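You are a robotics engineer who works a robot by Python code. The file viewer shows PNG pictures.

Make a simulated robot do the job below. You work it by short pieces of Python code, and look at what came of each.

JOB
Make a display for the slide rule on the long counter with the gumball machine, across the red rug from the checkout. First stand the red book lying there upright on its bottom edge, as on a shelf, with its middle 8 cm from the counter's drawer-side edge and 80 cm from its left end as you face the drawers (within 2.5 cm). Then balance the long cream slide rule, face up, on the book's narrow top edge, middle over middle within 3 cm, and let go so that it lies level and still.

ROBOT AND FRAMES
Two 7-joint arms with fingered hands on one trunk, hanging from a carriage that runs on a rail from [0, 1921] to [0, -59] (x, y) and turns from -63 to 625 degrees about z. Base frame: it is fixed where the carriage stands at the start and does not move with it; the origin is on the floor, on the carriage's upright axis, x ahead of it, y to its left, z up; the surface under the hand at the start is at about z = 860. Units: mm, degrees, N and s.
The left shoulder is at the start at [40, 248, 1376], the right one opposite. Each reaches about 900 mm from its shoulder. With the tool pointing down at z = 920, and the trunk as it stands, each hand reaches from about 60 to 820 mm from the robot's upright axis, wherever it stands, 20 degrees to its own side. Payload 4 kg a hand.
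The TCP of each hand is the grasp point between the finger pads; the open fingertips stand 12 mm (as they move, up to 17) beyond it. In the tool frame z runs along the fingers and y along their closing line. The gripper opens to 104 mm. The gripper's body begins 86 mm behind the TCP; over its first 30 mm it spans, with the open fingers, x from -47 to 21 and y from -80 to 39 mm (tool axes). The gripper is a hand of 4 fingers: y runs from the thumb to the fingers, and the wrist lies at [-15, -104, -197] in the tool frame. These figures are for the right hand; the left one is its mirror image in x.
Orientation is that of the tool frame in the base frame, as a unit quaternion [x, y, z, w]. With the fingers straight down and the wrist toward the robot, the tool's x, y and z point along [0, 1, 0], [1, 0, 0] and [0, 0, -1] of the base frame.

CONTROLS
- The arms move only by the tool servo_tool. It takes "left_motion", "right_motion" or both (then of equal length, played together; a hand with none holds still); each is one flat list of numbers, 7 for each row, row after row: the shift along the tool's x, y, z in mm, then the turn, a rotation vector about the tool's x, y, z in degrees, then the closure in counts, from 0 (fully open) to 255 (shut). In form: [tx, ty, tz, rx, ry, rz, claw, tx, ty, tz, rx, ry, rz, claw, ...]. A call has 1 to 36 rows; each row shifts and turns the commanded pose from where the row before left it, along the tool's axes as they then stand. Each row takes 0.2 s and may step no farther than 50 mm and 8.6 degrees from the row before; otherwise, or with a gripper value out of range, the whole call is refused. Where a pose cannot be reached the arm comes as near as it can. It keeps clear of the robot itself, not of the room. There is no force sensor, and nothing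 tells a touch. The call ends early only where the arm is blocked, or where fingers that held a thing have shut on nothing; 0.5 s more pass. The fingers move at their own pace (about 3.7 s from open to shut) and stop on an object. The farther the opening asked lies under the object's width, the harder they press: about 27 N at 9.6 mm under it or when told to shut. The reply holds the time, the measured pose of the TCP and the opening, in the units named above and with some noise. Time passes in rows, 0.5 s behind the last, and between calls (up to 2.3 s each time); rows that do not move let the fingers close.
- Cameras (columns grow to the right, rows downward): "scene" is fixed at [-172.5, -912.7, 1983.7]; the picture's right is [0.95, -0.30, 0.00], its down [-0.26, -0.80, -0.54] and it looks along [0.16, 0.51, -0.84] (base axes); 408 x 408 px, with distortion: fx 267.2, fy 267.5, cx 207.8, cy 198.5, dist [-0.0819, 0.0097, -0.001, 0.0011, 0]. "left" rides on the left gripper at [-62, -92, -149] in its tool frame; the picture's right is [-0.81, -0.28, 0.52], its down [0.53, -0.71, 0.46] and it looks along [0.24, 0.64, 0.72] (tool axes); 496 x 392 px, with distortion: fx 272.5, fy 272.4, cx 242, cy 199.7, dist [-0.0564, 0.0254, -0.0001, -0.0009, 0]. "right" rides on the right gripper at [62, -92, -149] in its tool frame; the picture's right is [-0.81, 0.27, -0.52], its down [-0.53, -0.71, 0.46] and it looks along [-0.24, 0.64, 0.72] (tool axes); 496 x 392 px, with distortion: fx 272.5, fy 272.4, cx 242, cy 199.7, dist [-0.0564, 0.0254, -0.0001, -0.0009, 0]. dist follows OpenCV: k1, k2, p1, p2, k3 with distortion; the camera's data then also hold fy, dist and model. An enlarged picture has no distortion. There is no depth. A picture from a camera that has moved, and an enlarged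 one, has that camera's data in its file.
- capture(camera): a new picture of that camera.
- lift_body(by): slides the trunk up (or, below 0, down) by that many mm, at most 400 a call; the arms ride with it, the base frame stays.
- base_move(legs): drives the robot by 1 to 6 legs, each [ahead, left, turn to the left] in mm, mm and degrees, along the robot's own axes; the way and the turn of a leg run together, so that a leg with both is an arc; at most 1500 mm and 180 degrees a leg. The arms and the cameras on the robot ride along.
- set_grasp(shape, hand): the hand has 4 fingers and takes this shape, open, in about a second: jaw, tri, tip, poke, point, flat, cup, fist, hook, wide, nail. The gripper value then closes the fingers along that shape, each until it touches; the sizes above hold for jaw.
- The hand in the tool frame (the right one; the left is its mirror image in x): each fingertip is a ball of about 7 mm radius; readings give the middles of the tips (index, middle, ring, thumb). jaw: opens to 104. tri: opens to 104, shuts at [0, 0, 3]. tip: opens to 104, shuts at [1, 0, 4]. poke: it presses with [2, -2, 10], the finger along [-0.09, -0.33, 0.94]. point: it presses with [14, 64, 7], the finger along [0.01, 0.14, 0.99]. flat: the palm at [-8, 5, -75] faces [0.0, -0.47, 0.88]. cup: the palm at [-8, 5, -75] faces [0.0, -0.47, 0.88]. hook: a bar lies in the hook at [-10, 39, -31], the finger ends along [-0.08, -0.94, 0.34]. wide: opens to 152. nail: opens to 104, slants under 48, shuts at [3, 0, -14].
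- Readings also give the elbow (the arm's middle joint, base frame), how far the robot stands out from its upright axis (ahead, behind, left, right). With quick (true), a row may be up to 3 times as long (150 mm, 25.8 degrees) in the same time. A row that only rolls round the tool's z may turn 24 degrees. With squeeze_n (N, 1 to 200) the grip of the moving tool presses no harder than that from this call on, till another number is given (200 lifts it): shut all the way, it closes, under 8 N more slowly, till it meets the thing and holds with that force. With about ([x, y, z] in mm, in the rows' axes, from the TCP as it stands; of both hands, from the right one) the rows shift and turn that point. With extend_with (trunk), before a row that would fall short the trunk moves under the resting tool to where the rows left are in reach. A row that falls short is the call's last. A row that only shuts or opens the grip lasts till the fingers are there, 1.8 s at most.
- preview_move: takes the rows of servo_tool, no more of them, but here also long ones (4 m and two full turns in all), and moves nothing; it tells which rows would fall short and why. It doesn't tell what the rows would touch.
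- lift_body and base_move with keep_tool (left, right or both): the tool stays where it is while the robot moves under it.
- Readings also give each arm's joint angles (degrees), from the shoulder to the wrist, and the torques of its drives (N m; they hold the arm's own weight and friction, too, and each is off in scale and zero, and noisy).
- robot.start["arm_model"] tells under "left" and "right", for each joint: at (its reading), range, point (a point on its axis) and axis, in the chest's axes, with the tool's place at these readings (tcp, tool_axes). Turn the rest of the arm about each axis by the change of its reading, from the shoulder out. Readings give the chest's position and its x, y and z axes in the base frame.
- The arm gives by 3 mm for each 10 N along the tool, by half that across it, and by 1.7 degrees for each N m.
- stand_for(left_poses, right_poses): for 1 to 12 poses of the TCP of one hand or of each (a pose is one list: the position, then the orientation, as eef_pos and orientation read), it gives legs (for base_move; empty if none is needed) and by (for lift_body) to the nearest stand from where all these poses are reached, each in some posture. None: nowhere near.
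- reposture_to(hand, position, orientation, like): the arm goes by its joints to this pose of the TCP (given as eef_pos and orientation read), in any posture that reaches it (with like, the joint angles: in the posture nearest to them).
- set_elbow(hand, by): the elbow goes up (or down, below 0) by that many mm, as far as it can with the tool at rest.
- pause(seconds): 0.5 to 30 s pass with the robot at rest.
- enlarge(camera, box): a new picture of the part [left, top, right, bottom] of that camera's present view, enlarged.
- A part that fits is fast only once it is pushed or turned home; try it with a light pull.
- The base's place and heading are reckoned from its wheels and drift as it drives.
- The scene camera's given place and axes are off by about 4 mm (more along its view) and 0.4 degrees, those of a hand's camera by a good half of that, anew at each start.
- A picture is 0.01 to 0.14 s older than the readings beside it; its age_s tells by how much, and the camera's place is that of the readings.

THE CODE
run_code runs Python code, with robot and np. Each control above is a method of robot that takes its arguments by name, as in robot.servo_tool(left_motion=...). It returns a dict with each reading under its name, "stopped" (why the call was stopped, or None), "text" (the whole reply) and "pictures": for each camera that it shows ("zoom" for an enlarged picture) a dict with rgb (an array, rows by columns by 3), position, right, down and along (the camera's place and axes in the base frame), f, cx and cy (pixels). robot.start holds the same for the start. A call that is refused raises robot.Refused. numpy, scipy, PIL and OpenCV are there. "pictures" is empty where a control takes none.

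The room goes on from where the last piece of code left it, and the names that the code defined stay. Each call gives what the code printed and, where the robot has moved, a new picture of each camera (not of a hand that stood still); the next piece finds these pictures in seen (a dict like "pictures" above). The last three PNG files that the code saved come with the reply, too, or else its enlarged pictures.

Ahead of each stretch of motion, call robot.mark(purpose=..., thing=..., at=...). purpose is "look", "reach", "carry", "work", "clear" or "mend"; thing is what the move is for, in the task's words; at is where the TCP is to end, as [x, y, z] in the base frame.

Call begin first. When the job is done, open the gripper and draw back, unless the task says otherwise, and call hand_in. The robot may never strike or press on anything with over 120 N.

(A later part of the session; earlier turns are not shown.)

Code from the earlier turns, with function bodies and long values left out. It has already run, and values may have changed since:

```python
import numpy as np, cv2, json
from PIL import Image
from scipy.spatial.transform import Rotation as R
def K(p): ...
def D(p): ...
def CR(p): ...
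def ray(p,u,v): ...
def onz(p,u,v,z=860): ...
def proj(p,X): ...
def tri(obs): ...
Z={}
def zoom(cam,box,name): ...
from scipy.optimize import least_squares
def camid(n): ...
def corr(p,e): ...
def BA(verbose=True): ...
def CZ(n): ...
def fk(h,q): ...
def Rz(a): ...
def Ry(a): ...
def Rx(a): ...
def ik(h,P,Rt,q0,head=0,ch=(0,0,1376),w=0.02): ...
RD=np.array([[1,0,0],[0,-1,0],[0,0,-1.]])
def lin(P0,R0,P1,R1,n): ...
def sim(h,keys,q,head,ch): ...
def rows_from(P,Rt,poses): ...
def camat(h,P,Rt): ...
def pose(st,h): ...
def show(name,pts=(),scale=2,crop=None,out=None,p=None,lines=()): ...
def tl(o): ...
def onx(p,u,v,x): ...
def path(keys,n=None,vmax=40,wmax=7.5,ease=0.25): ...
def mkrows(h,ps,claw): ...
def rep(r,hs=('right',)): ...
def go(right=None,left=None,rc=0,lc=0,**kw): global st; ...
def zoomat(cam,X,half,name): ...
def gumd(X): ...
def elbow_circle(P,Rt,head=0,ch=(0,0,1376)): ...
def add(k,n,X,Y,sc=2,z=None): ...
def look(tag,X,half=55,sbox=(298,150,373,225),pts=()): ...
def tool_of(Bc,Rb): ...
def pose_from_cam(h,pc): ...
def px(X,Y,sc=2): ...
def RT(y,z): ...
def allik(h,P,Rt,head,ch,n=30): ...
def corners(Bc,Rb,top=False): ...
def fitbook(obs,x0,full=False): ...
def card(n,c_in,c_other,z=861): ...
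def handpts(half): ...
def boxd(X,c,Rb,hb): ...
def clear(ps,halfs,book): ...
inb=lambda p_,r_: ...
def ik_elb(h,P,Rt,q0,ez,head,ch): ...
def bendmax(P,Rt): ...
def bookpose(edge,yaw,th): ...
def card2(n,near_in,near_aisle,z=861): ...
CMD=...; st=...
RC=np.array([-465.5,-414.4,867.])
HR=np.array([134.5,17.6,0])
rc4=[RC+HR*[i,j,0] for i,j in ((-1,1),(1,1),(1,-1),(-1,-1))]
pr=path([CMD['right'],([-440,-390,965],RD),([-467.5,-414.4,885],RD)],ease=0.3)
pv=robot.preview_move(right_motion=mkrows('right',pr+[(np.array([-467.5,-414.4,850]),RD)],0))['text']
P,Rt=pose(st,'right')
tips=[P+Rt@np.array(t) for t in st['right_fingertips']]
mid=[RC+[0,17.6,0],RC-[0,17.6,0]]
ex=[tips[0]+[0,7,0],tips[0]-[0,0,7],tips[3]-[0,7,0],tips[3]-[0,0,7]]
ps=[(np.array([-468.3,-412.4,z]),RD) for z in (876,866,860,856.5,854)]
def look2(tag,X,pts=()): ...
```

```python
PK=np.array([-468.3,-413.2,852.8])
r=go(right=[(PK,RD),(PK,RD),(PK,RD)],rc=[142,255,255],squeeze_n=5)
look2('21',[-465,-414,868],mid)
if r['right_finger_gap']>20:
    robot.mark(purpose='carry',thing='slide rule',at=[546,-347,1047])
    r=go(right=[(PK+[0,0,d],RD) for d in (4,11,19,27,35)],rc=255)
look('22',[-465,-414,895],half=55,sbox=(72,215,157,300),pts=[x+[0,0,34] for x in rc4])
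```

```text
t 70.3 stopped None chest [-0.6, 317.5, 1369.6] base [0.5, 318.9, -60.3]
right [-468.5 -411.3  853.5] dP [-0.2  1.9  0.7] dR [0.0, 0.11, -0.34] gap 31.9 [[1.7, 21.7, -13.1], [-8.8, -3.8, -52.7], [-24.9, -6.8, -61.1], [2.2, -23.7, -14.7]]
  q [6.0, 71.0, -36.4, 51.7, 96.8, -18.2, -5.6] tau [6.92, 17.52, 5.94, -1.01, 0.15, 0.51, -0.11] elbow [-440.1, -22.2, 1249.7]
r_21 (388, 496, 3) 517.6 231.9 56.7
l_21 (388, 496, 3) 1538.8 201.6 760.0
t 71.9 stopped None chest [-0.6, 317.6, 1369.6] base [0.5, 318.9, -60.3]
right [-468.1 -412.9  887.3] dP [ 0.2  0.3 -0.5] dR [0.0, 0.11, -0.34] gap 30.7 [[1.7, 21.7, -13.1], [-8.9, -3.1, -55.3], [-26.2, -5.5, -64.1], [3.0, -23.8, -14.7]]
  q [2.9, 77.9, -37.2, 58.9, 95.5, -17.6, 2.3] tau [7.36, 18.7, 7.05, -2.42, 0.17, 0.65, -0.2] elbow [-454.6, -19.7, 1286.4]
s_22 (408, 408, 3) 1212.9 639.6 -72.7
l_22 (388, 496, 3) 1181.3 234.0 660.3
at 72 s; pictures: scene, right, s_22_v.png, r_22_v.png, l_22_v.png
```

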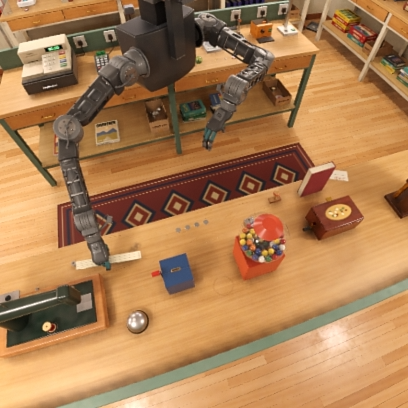

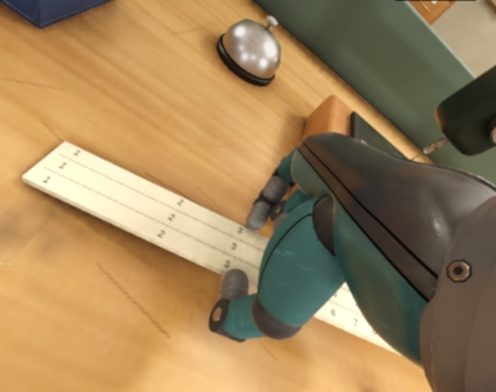

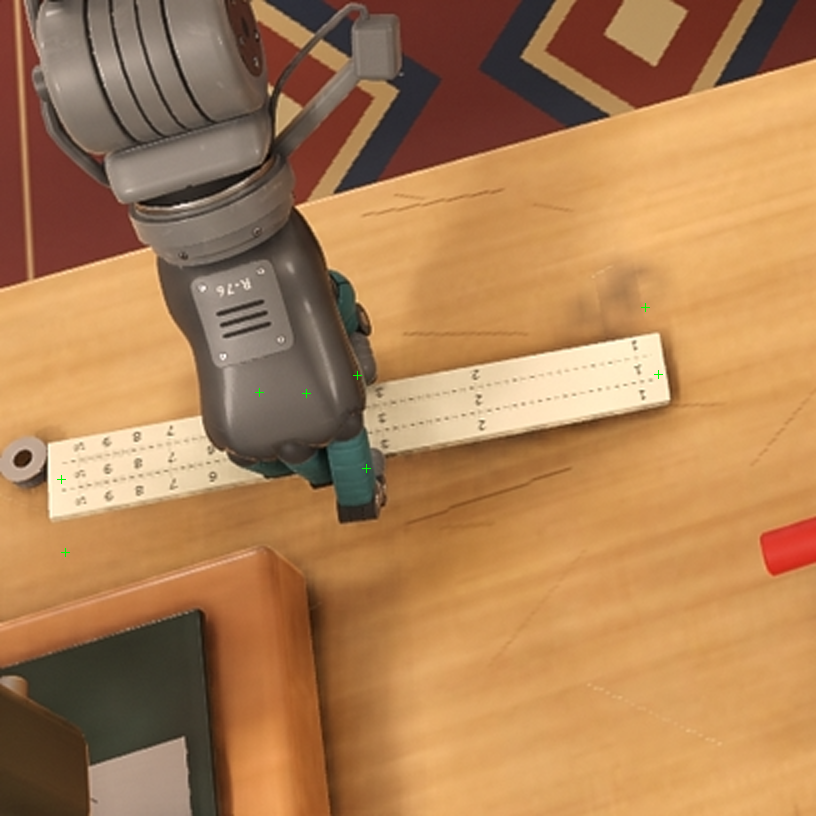

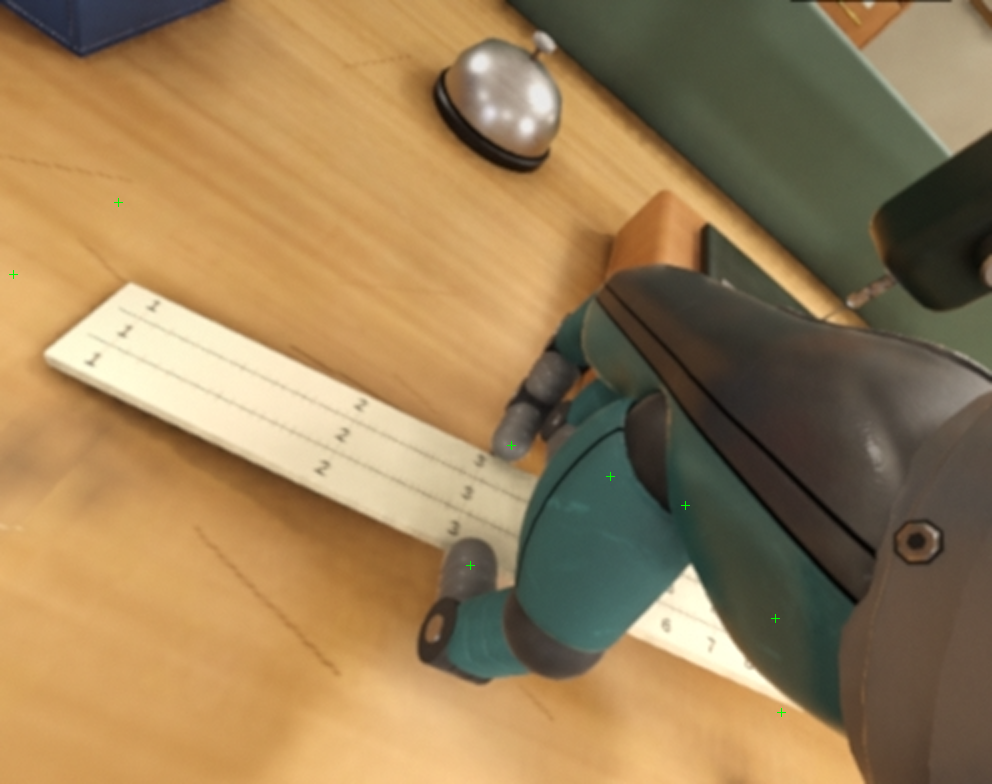

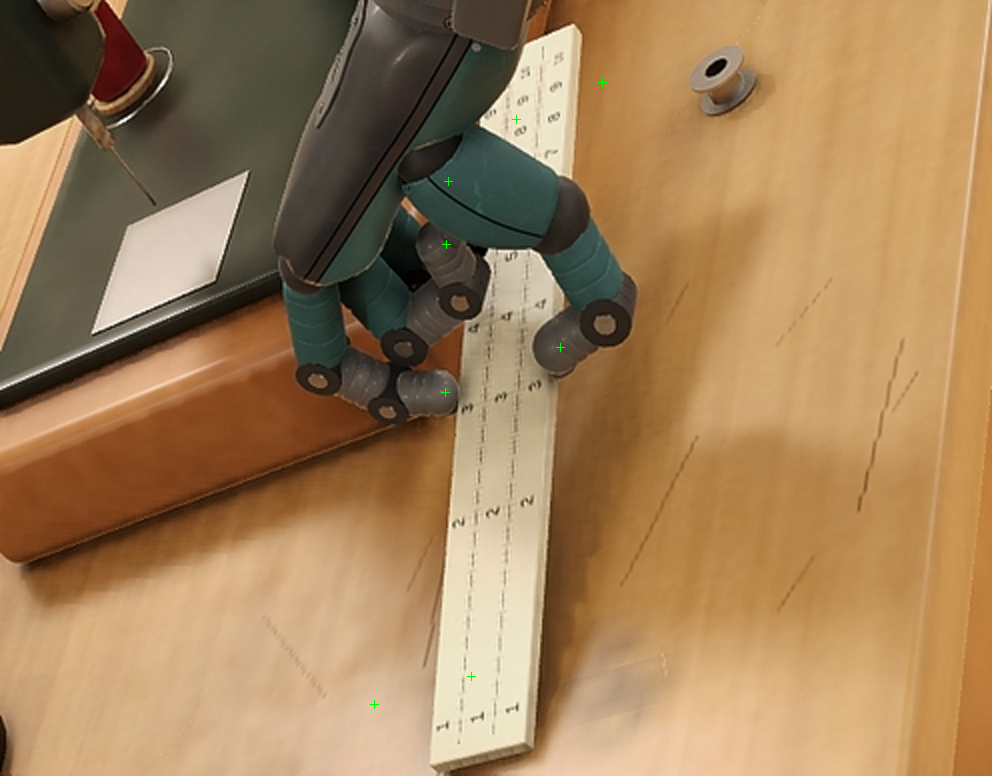

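```python
def fitrule(obs,x0):
    def un(x): return x[:3],R.from_rotvec(np.radians(x[3:6])).as_matrix()@x0[1]
    def f(x):
        c_,r_=un(x);return np.concatenate([(proj(CZ(n),c_+r_@(HR*[k[0],k[1],0]))[0]-px(*uv))/Z[n]['f']*np.linalg.norm(c_-Z[n]['position']) for n,k,uv in obs])
    o=least_squares(f,np.r_[x0[0],0,0,0]);c_,r_=un(o.x)
    print('rule top centre',c_,'yaw,pitch,roll',R.from_matrix(r_).as_euler('ZYX',degrees=True),'res',o.fun);return c_,r_
RU=fitrule([('s_22',(-1,1),(47,444)),('s_22',(-1,-1),(50,518)),('s_22',(1,1),(659,333)),('s_22',(1,-1),(670,400)),('r_22',(1,1),(44,353)),('r_22',(1,-1),(130,282)),('l_22',(-1,1),(574,24)),('l_22',(1,1),(527,742)),('l_22',(1,-1),(429,765))],(RC+[0,0,30],np.eye(3)))
P,Rt=pose(st,'right')
print('rule centre in tool',Rt.T@(RU[0]-P),'tips in rule',[RU[1].T@(P+Rt@np.array(t)-RU[0]) for t in st['right_fingertips']])
for nm,uv,x in [('mid PIP',(403,346),0),('mid DIP',(459,301),0),('idx DIP',(387,411),11),('idx PIP',(317,379),12)]: print(nm,onx(CZ('l_22'),*px(*uv),x))
look2('23',[-470,-414,900],[RU[0]+RU[1]@[0,17.6,0],RU[0]-RU[1]@[0,17.6,0]])
Image.open('l_21_v.png').save('l_21_again.png')
```

```text
rule top centre [-464.3 -412.   897.5] yaw,pitch,roll [-1.4 13.  -2. ] res [-0.1  1.  -1.   0.5 -0.8  1.7 -0.7  1.  -2.1 -0.5 -1.6 -1.   1.1 -1.4 -0.   0.7  0.6  0.3]
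rule centre in tool [  3.8  -0.9 -10.2] tips in rule [array([ -2.2, -22.7,   1.6]), array([-22.4,   0.5,  41.1]), array([-41.3,   2.5,  45.9]), array([-2.2, 22.7,  4.9])]
mid PIP [  0.   25.8 -33.3]
mid DIP [  0.   -0.9 -41. ]
idx DIP [ 11.   38.3 -20.3]
idx PIP [ 12.   52.1 -41.3]
r_23 (388, 496, 3) 517.6 231.9 56.7
l_23 (388, 496, 3) 1557.9 235.6 822.5
at 72 s; pictures: r_23_v.png, l_23_v.png, l_21_again.png
```

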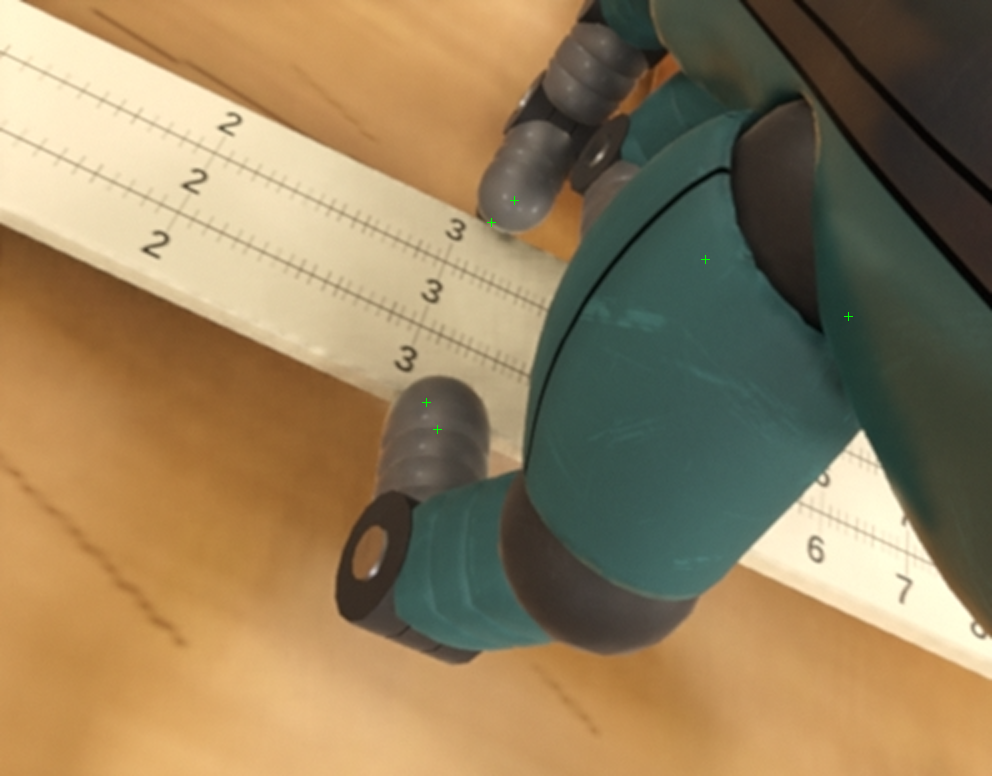

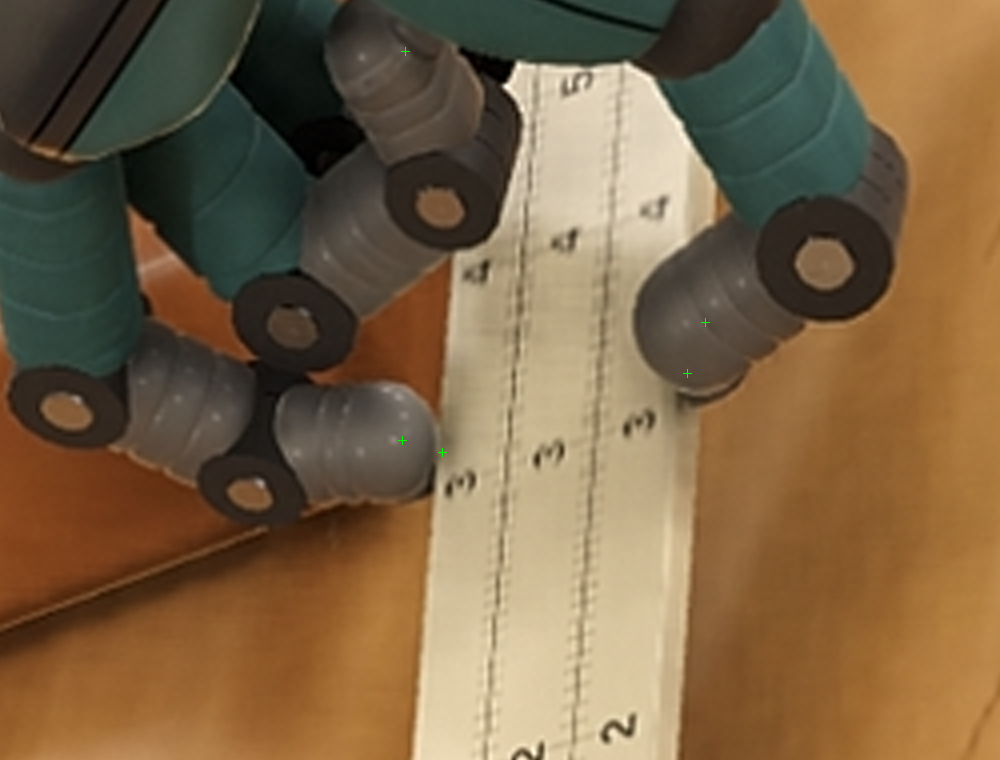

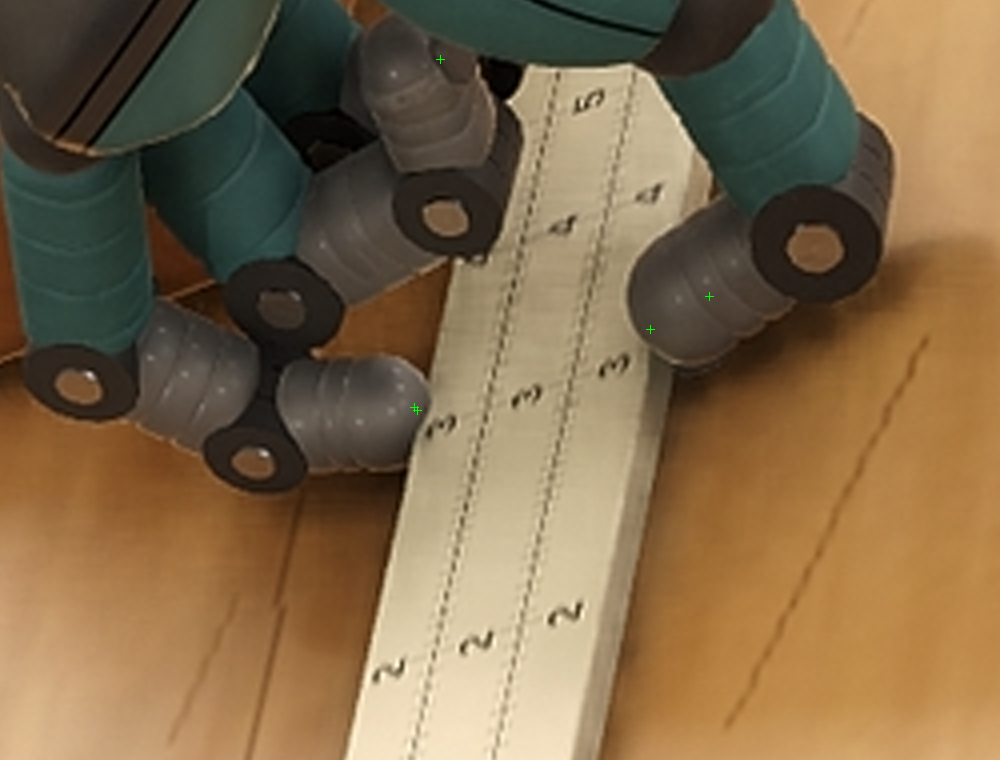

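```python
robot.mark(purpose='mend',thing='slide rule',at=[-466,-413,870])
r=go(right=[(PK+[0,0,d],RD) for d in (26,16,8,3.5,2.5,2.5)],rc=[255]*5+[135])
r=go(right=[(PK+[0,0,d],RD) for d in (18,39)],rc=135)
st=robot.set_grasp(shape='tri',hand='right');rep(st)
r=go(right=[(np.array([-466,-413,886.]),RD),(np.array([-466,-413,886.]),RD)],rc=[100,130],squeeze_n=10)
look('24',[-465,-414,880],half=55,sbox=(72,215,157,300),pts=rc4)
```

```text
t 74.2 stopped None chest [-0.5, 317.6, 1369.6] base [0.5, 318.9, -60.3]
right [-467.5 -413.8  856.4] dP [ 0.8 -0.6  1.1] dR [-0.11, 0.11, -0.34] gap 49.2 [[0.8, 31.7, -13.1], [-9.1, -3.9, -46.9], [-24.8, -6.4, -55.9], [1.2, -33.3, -14.1]]
  q [5.6, 71.2, -35.8, 52.2, 95.8, -18.3, -4.7] tau [7.21, 18.5, 6.11, -1.65, 0.03, 0.67, -0.15] elbow [-439.5, -22.0, 1249.9]
t 75.2 stopped None chest [-0.5, 317.6, 1369.6] base [0.5, 318.9, -60.3]
right [-466.8 -411.7  891.9] dP [1.5 1.5 0.1] dR [-0.11, 0.11, -0.34] gap 49.2 [[0.8, 31.7, -13.1], [-9.1, -3.9, -46.9], [-24.8, -6.4, -55.9], [1.2, -33.3, -14.1]]
  q [2.1, 78.5, -36.6, 59.9, 94.6, -17.6, 3.8] tau [6.35, 18.6, 6.62, -2.55, 0.05, 0.64, -0.14] elbow [-454.1, -20.1, 1286.7]
t 76.1 stopped None chest [-0.5, 317.6, 1369.6] base [0.5, 318.9, -60.3]
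right [-466.6 -413.9  890.2] dP [ 1.7 -0.7 -1.6] dR [0.0, 0.11, -0.34] gap 94.9 [[7.9, 55.4, 4.2], [-9.0, 53.7, 3.8], [-24.8, -6.4, -55.9], [1.1, -58.3, 1.7]]
  q [2.0, 78.5, -36.5, 59.8, 94.9, -17.6, 3.4] tau [7.08, 18.55, 6.33, -1.95, 0.07, 0.74, -0.11] elbow [-454.1, -20.1, 1286.7]
t 77.7 stopped None chest [-0.5, 317.6, 1369.6] base [0.5, 318.9, -60.3]
right [-465.5 -412.5  884.5] dP [ 0.5  0.5 -1.5] dR [0.0, 0.11, -0.34] gap 50.9 [[7.6, 33.4, 4.1], [-9.1, 31.9, 4.1], [-25.2, -7.5, -55.1], [-0.5, -32.8, 2.7]]
  q [2.7, 77.5, -36.7, 59.2, 93.7, -17.6, 3.8] tau [7.09, 18.21, 6.42, -2.07, 0.04, 0.7, -0.12] elbow [-451.5, -18.7, 1283.1]
s_24 (408, 408, 3) 1212.9 639.6 -72.7
l_24 (388, 496, 3) 1183.6 221.0 643.6
at 78 s; pictures: scene, right, s_24_v.png, r_24_v.png, l_24_v.png
```

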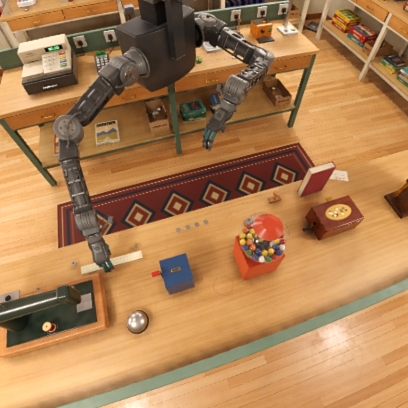

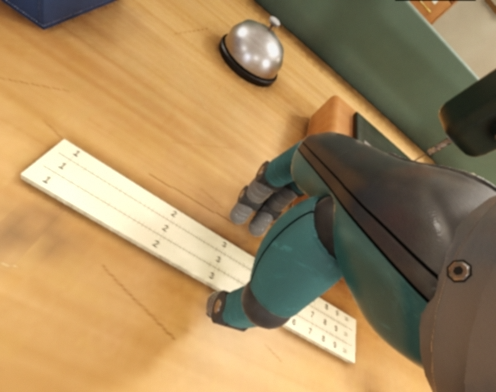

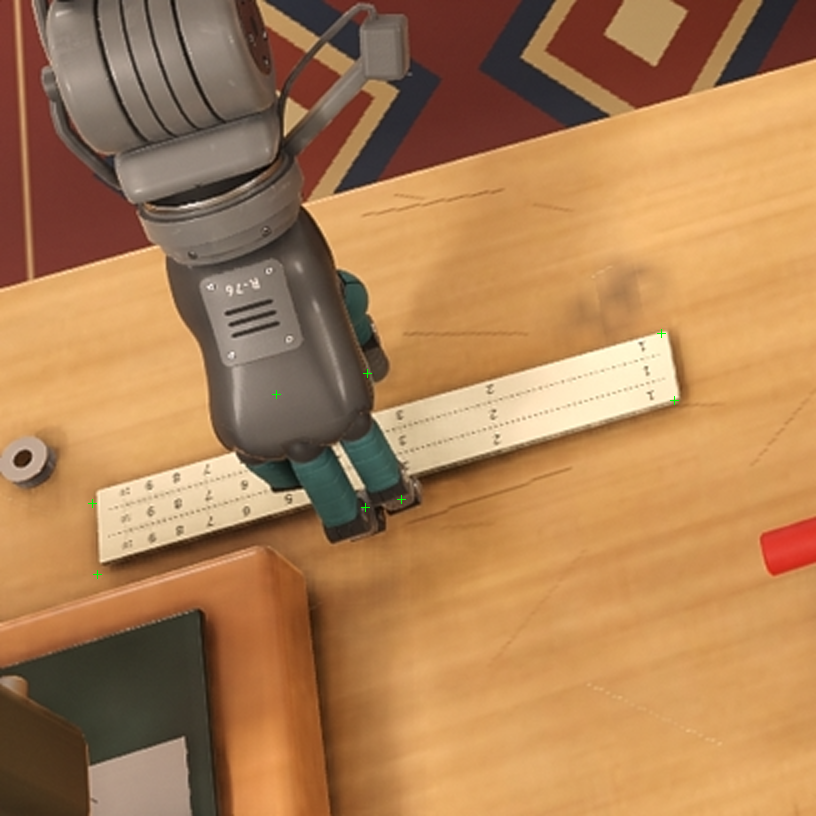

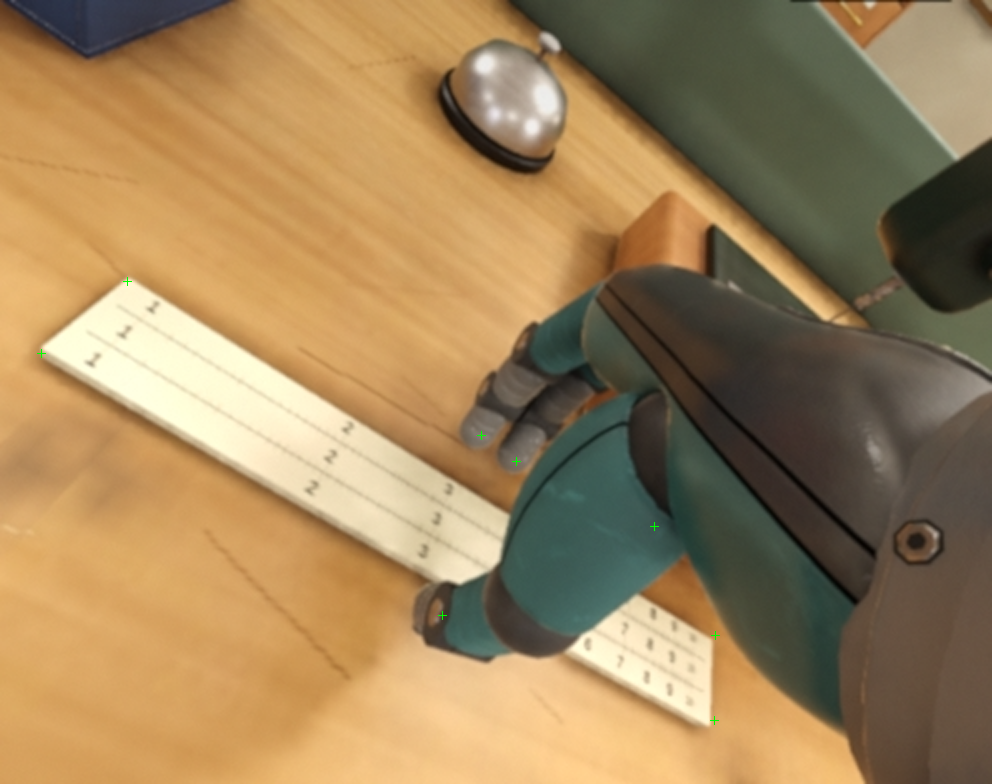

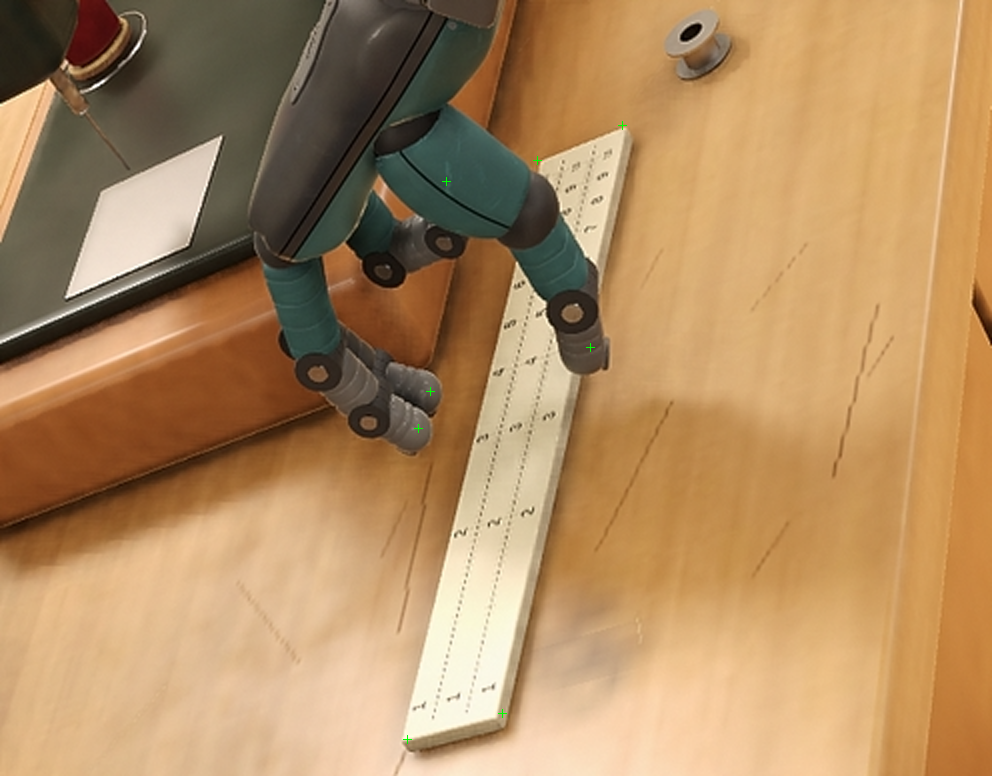

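```python
RU=fitrule([('s_24',(-1,1),(97,492)),('s_24',(-1,-1),(100,562)),('s_24',(1,1),(667,332)),('s_24',(1,-1),(679,398)),('r_24',(1,1),(41,348)),('r_24',(1,-1),(128,277)),('r_24',(-1,1),(711,726)),('r_24',(-1,-1),(712,638)),('l_24',(-1,1),(626,127)),('l_24',(-1,-1),(540,161)),('l_24',(1,1),(501,716)),('l_24',(1,-1),(403,742))],(RC,np.eye(3)))
P,Rt=pose(st,'right');tips=[P+Rt@np.array(t) for t in st['right_fingertips']]
zoomat('left',[-465,-414,880],42,'l_25')
show('l_25',tips+[tips[0]+[0,7,0],tips[0]-[0,0,7],tips[3]-[0,7,0],tips[3]-[0,0,7]],scale=6,crop=(160,130,340,250))
```

```text
rule top centre [-463.6 -413.1  867.4] yaw,pitch,roll [-0.9  0.1 -0.6] res [-0.3  1.3 -0.4  2.  -0.7  0.8 -0.8  0.9 -2.1 -0.5 -1.4 -0.5  0.1  0.4  0.8  0.9  0.9 -0.7  1.1 -0.9 -0.8  1.1  0.1  0.3]
l_25 (388, 496, 3) 1559.9 212.6 788.3
at 78 s; pictures: l_25.png, l_25_v.png
```

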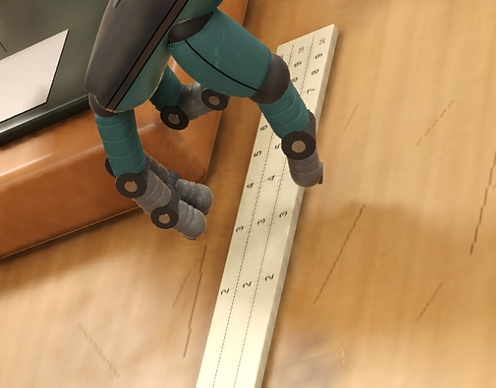

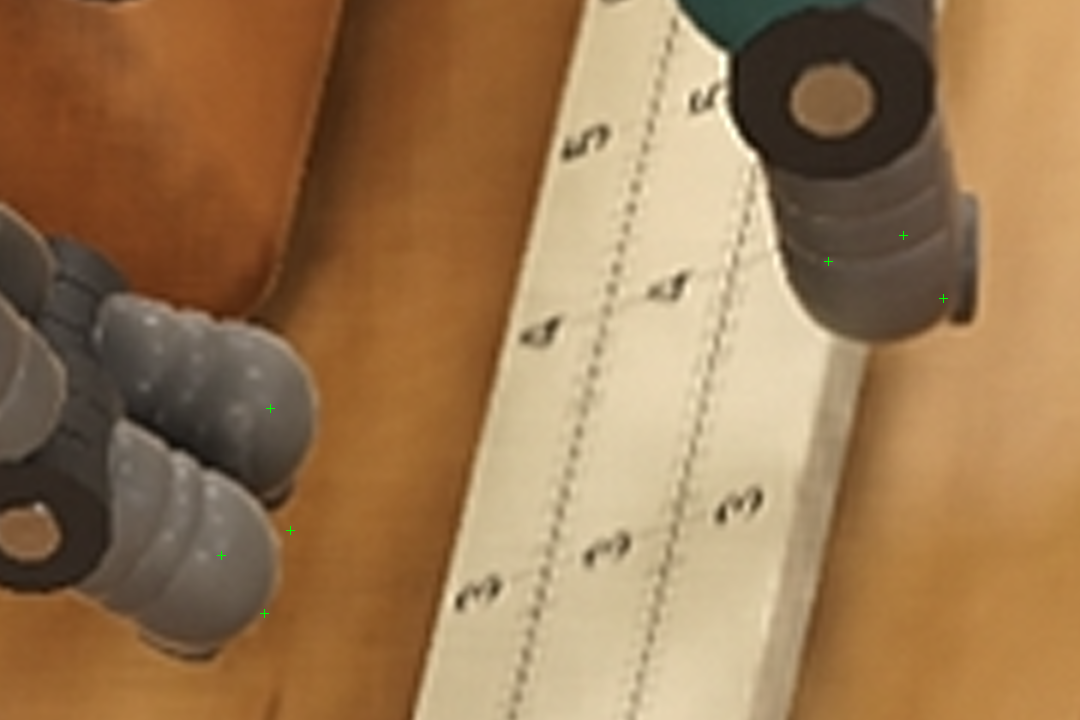

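```python
RK=Rz(-0.6)@RD@Rx(-1.2);PK=np.array([-463.8,-413.3,870.3])
robot.mark(purpose='reach',thing='slide rule',at=PK.tolist())
r=go(right=[(PK+[0,0,d],RK) for d in (8,3,0)],rc=130,squeeze_n=10)
r=go(right=[(PK,RK)],rc=255)
zoomat('left',[-465,-414,868],42,'l_26');zoom('right',[175,170,325,370],'r_26z');Z['r_26']=robot.capture(camera='right')['pictures']['right']
if r['right_finger_gap']>22:
    robot.mark(purpose='carry',thing='slide rule',at=[548,-348,1065])
    r=go(right=[(PK+[0,0,d],RK) for d in (4,11,19,26)],rc=255)
rc4=[RU[0]+RU[1]@(HR*[i,j,0]) for i,j in ((-1,1),(1,1),(1,-1),(-1,-1))]
look('27',[-465,-414,890],half=55,sbox=(72,215,157,300),pts=[x+[0,0,24] for x in rc4])
```

```text
t 78.8 stopped None chest [-0.7, 317.3, 1369.7] base [0.5, 318.9, -60.3]
right [-464.  -414.4  872.3] dP [-0.2 -1.1  2. ] dR [-0.06, 0.11, -0.2] gap 51.8 [[7.6, 33.4, 4.1], [-9.1, 31.9, 4.1], [-25.2, -7.5, -55.1], [0.4, -34.9, 3.0]]
  q [3.3, 75.3, -37.0, 57.5, 92.0, -15.8, 4.3] tau [6.14, 15.89, 5.04, -2.26, -0.02, 0.37, -0.25] elbow [-450.1, -17.5, 1271.1]
t 80.8 stopped None chest [-0.7, 317.4, 1369.6] base [0.5, 318.9, -60.3]
right [-464.  -414.4  872.6] dP [-0.2 -1.1  2.3] dR [-0.06, 0.11, -0.2] gap 24.4 [[8.0, 13.3, 3.9], [-7.9, 13.1, 4.0], [-25.2, -6.4, -59.0], [0.5, -31.9, 3.0]]
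  q [3.3, 75.4, -37.1, 57.6, 91.9, -15.7, 4.5] tau [5.27, 16.49, 4.54, -1.75, -0.16, 0.56, -0.17] elbow [-452.0, -17.8, 1274.4]
l_26 (388, 496, 3) 1538.8 201.6 760.0
r_26z (388, 496, 3) 517.6 231.9 56.7
t 82.0 stopped None chest [-0.5, 317.6, 1369.6] base [0.5, 318.9, -60.3]
right [-462.5 -413.3  896.2] dP [ 1.3  0.  -0.1] dR [-0.17, 0.11, -0.09] gap 20.4 [[7.0, 6.3, 2.0], [-7.9, 13.1, 4.0], [-24.9, -4.7, -63.6], [0.4, -23.5, 1.8]]
  q [1.1, 80.2, -37.6, 62.4, 90.8, -15.1, 10.1] tau [7.8, 18.45, 7.03, -2.61, 0.09, 0.69, -0.16] elbow [-459.9, -17.0, 1301.2]
s_27 (408, 408, 3) 1212.9 639.6 -72.7
l_27 (388, 496, 3) 1182.5 229.5 656.5
at 82 s; pictures: scene, right, s_27_v.png, r_27_v.png, l_27_v.png
```

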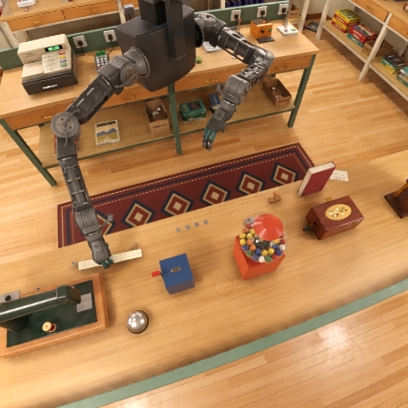

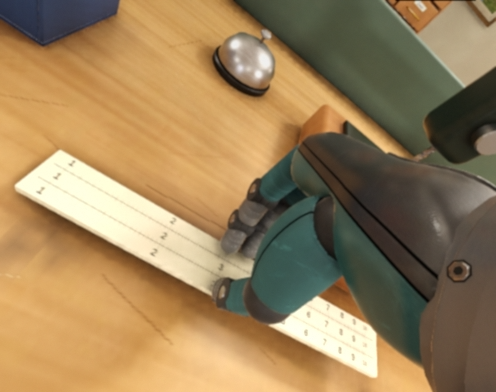

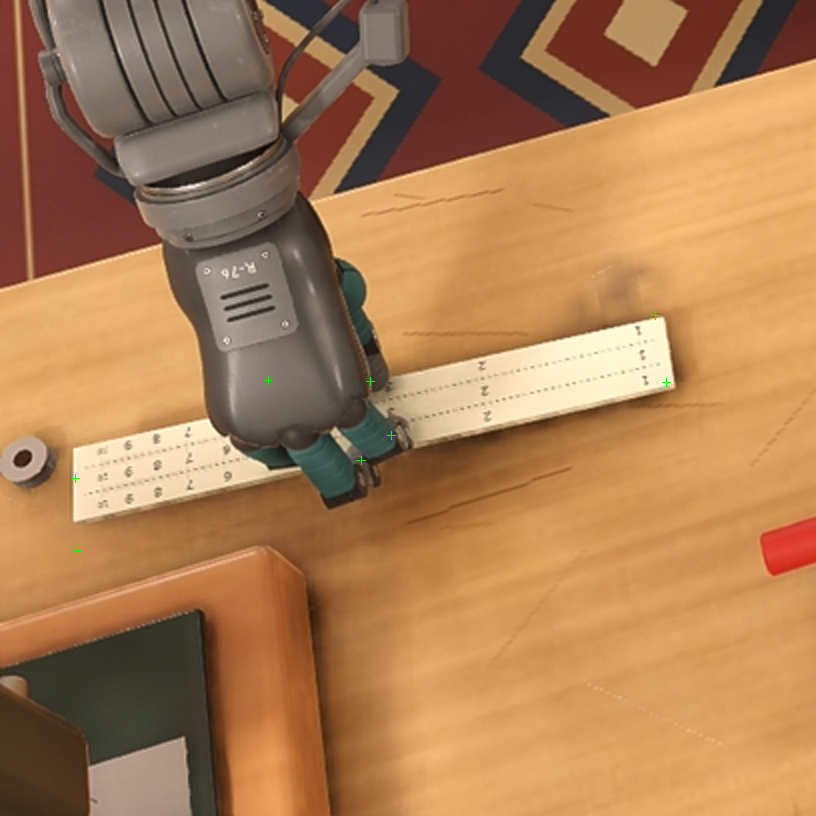

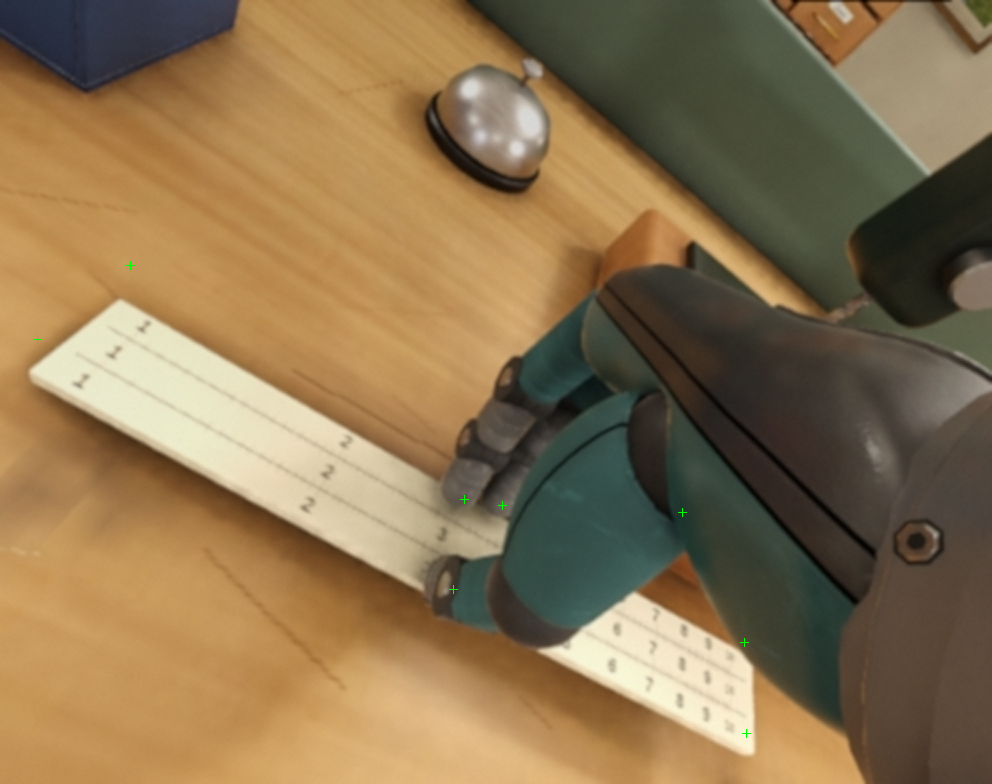

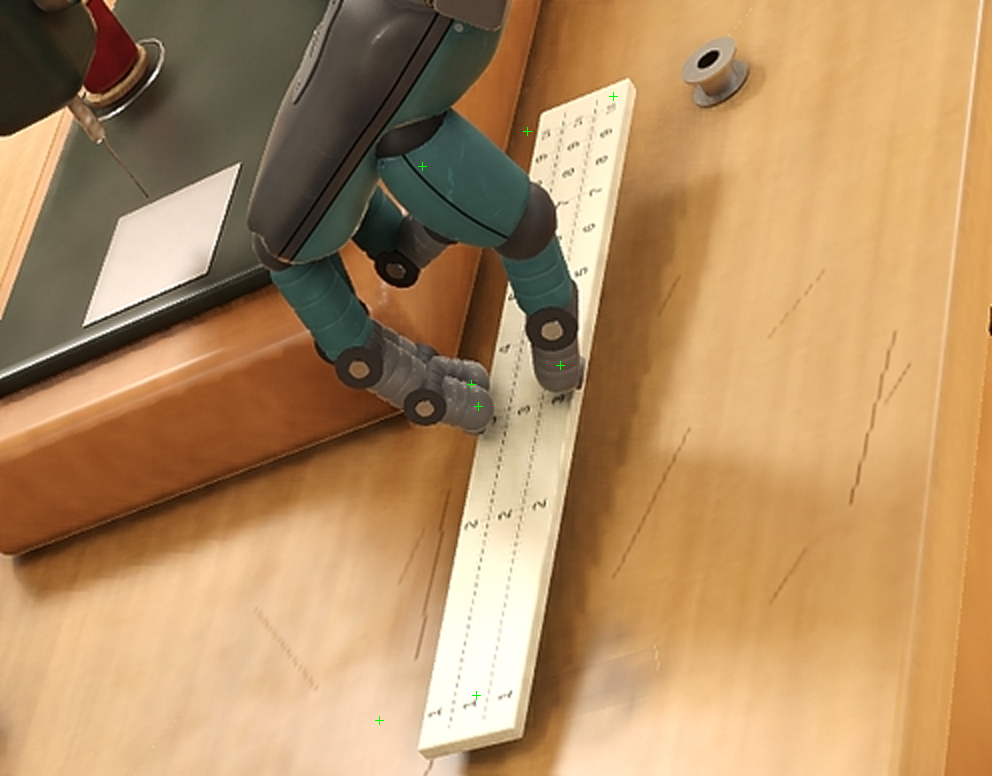

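```python
RU2=fitrule([('s_27',(-1,1),(72,449)),('s_27',(-1,-1),(74,522)),('s_27',(1,1),(664,317)),('s_27',(1,-1),(676,385)),('r_27',(1,1),(29,371)),('r_27',(1,-1),(120,299)),('r_27',(-1,1),(754,753)),('r_27',(-1,-1),(752,662)),('l_27',(-1,1),(628,78)),('l_27',(-1,-1),(541,115)),('l_27',(1,1),(514,726)),('l_27',(1,-1),(418,751))],(RC,np.eye(3)))
P,Rt=pose(st,'right');print('tips in rule',[RU2[1].T@(P+Rt@np.array(t)-RU2[0]) for t in st['right_fingertips']])
st=robot.pause(seconds=0.5);rep(st)
look2('28',[-465,-414,890])
show('l_26',[],scale=4,crop=(120,100,370,290))
```

```text
rule top centre [-461.8 -406.4  886.7] yaw,pitch,roll [-2.2  4.5  0.4] res [ 1.   1.7  0.7  1.6 -0.2  0.8 -1.   0.4 -1.7  0.7 -1.1  0.8  1.   2.1  0.4  0.1  0.3 -0.7  0.4 -1.  -1.5  0.7 -1.1  0.2]
tips in rule [array([  6.1, -13. ,   8.2]), array([ -8.5, -20.2,   5.3]), array([-31.1,  -0.8,  70.8]), array([-1.2, 16.6,  6.9])]
t 82.5 stopped None chest [-0.5, 317.6, 1369.6] base [0.5, 318.9, -60.3]
right [-462.6 -413.5  896.4] dP [ 1.2 -0.2  0.1] dR [-0.17, 0.11, -0.2] gap 18.8 [[7.8, 5.0, 2.3], [-7.9, 13.1, 4.0], [-26.0, -4.5, -65.0], [0.4, -23.5, 1.8]]
  q [1.1, 80.2, -37.6, 62.4, 90.9, -15.1, 10.1] tau [7.35, 18.43, 6.99, -2.49, 0.03, 0.75, -0.12] elbow [-459.9, -17.0, 1301.2]
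r_28 (388, 496, 3) 517.6 231.9 56.7
l_28 (388, 496, 3) 1559.9 230.0 799.9
at 82 s; pictures: scene, r_28_v.png, l_28_v.png, l_26_v.png
```

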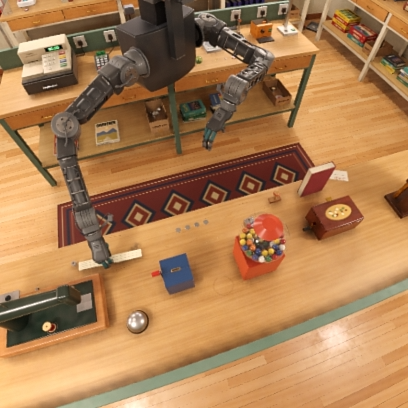

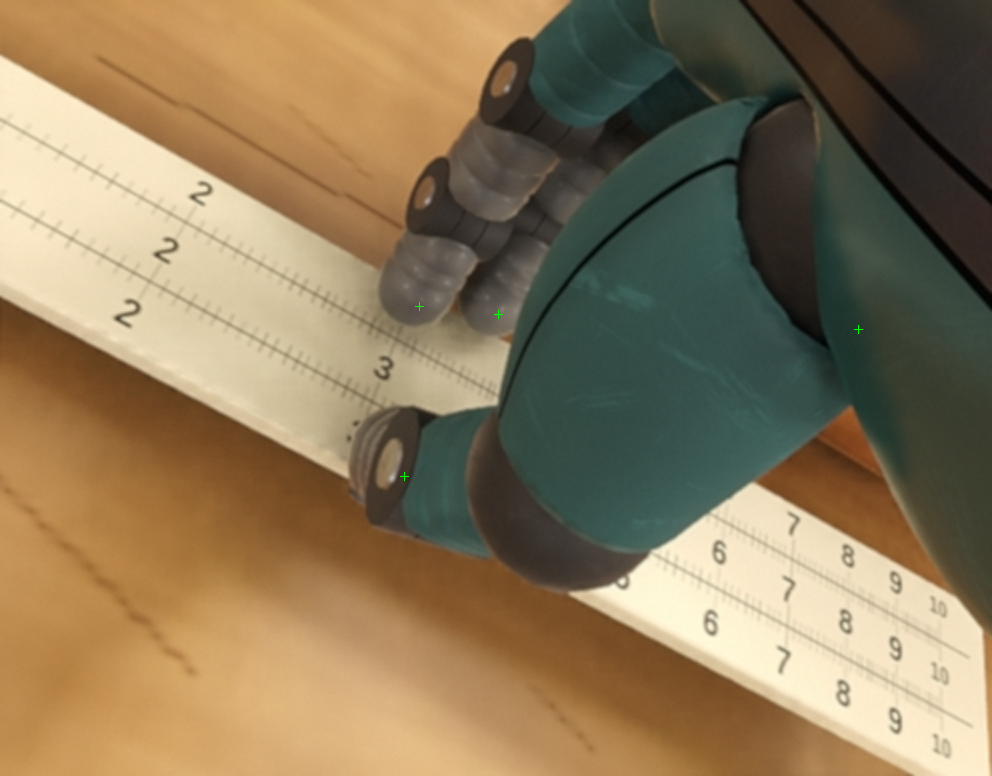

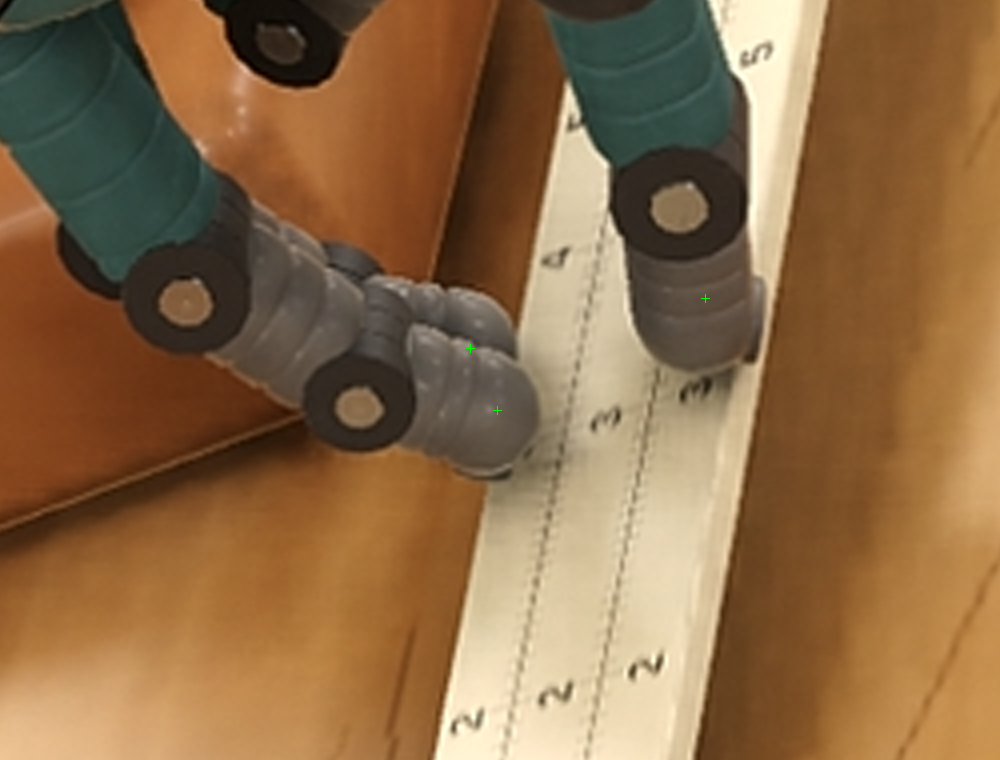

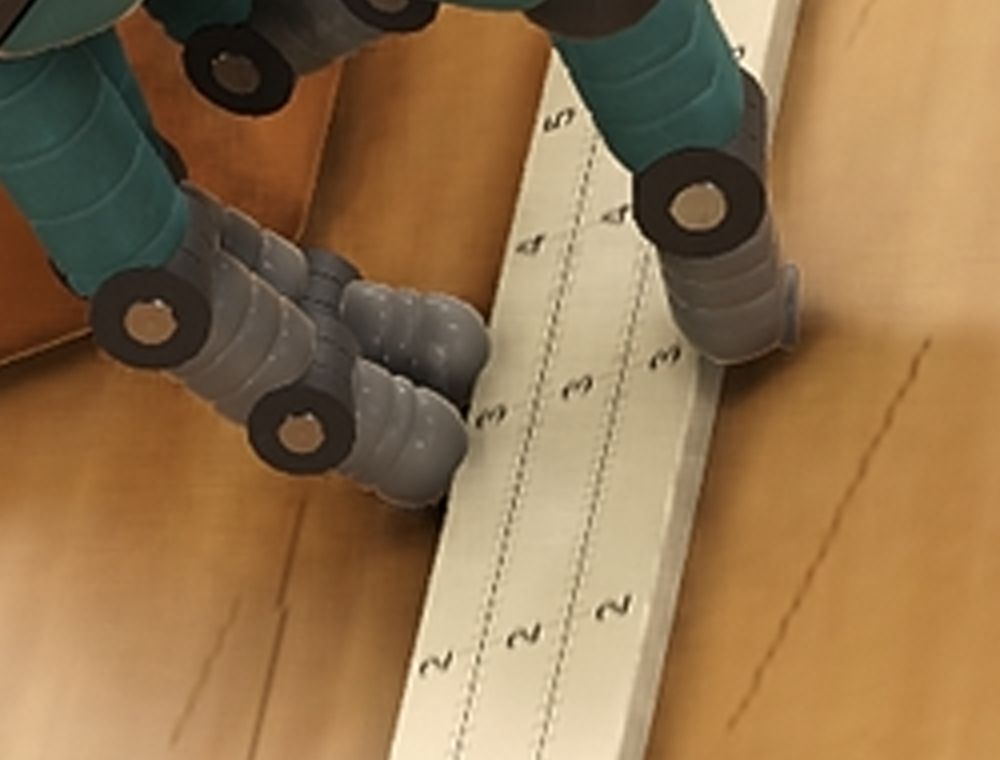

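```python
def grab(tag):
    out=[]
    for i,box in enumerate([[0,135,110,225],[290,295,400,390],[195,215,295,315]]):
        p=robot.enlarge(camera='right',box=box)['pictures']['zoom'];Z['r_%s_%d'%(tag,i)]=p;out.append(p['rgb'])
    return out
g0=grab('a')
st=robot.pause(seconds=3);rep(st)
g1=grab('b')
Image.fromarray(np.vstack([np.hstack(g0),np.hstack(g1),np.hstack([np.clip(cv2.absdiff(a,b).astype(int)*4,0,255).astype(np.uint8) for a,b in zip(g0,g1)])])).save('creep.png')
```

```text
t 85.5 stopped None chest [-0.5, 317.6, 1369.6] base [0.5, 318.9, -60.3]
right [-462.6 -413.5  896.3] dP [ 1.2 -0.2  0. ] dR [-0.17, 0.11, -0.2] gap 18.7 [[7.8, 5.0, 2.3], [-7.9, 13.1, 4.0], [-24.8, -4.5, -66.0], [0.4, -23.5, 1.8]]
  q [1.1, 80.2, -37.6, 62.4, 90.9, -15.1, 10.1] tau [7.24, 18.78, 6.83, -2.38, 0.04, 0.75, -0.15] elbow [-459.9, -17.0, 1301.2]
at 85 s; pictures: scene, creep.png
```

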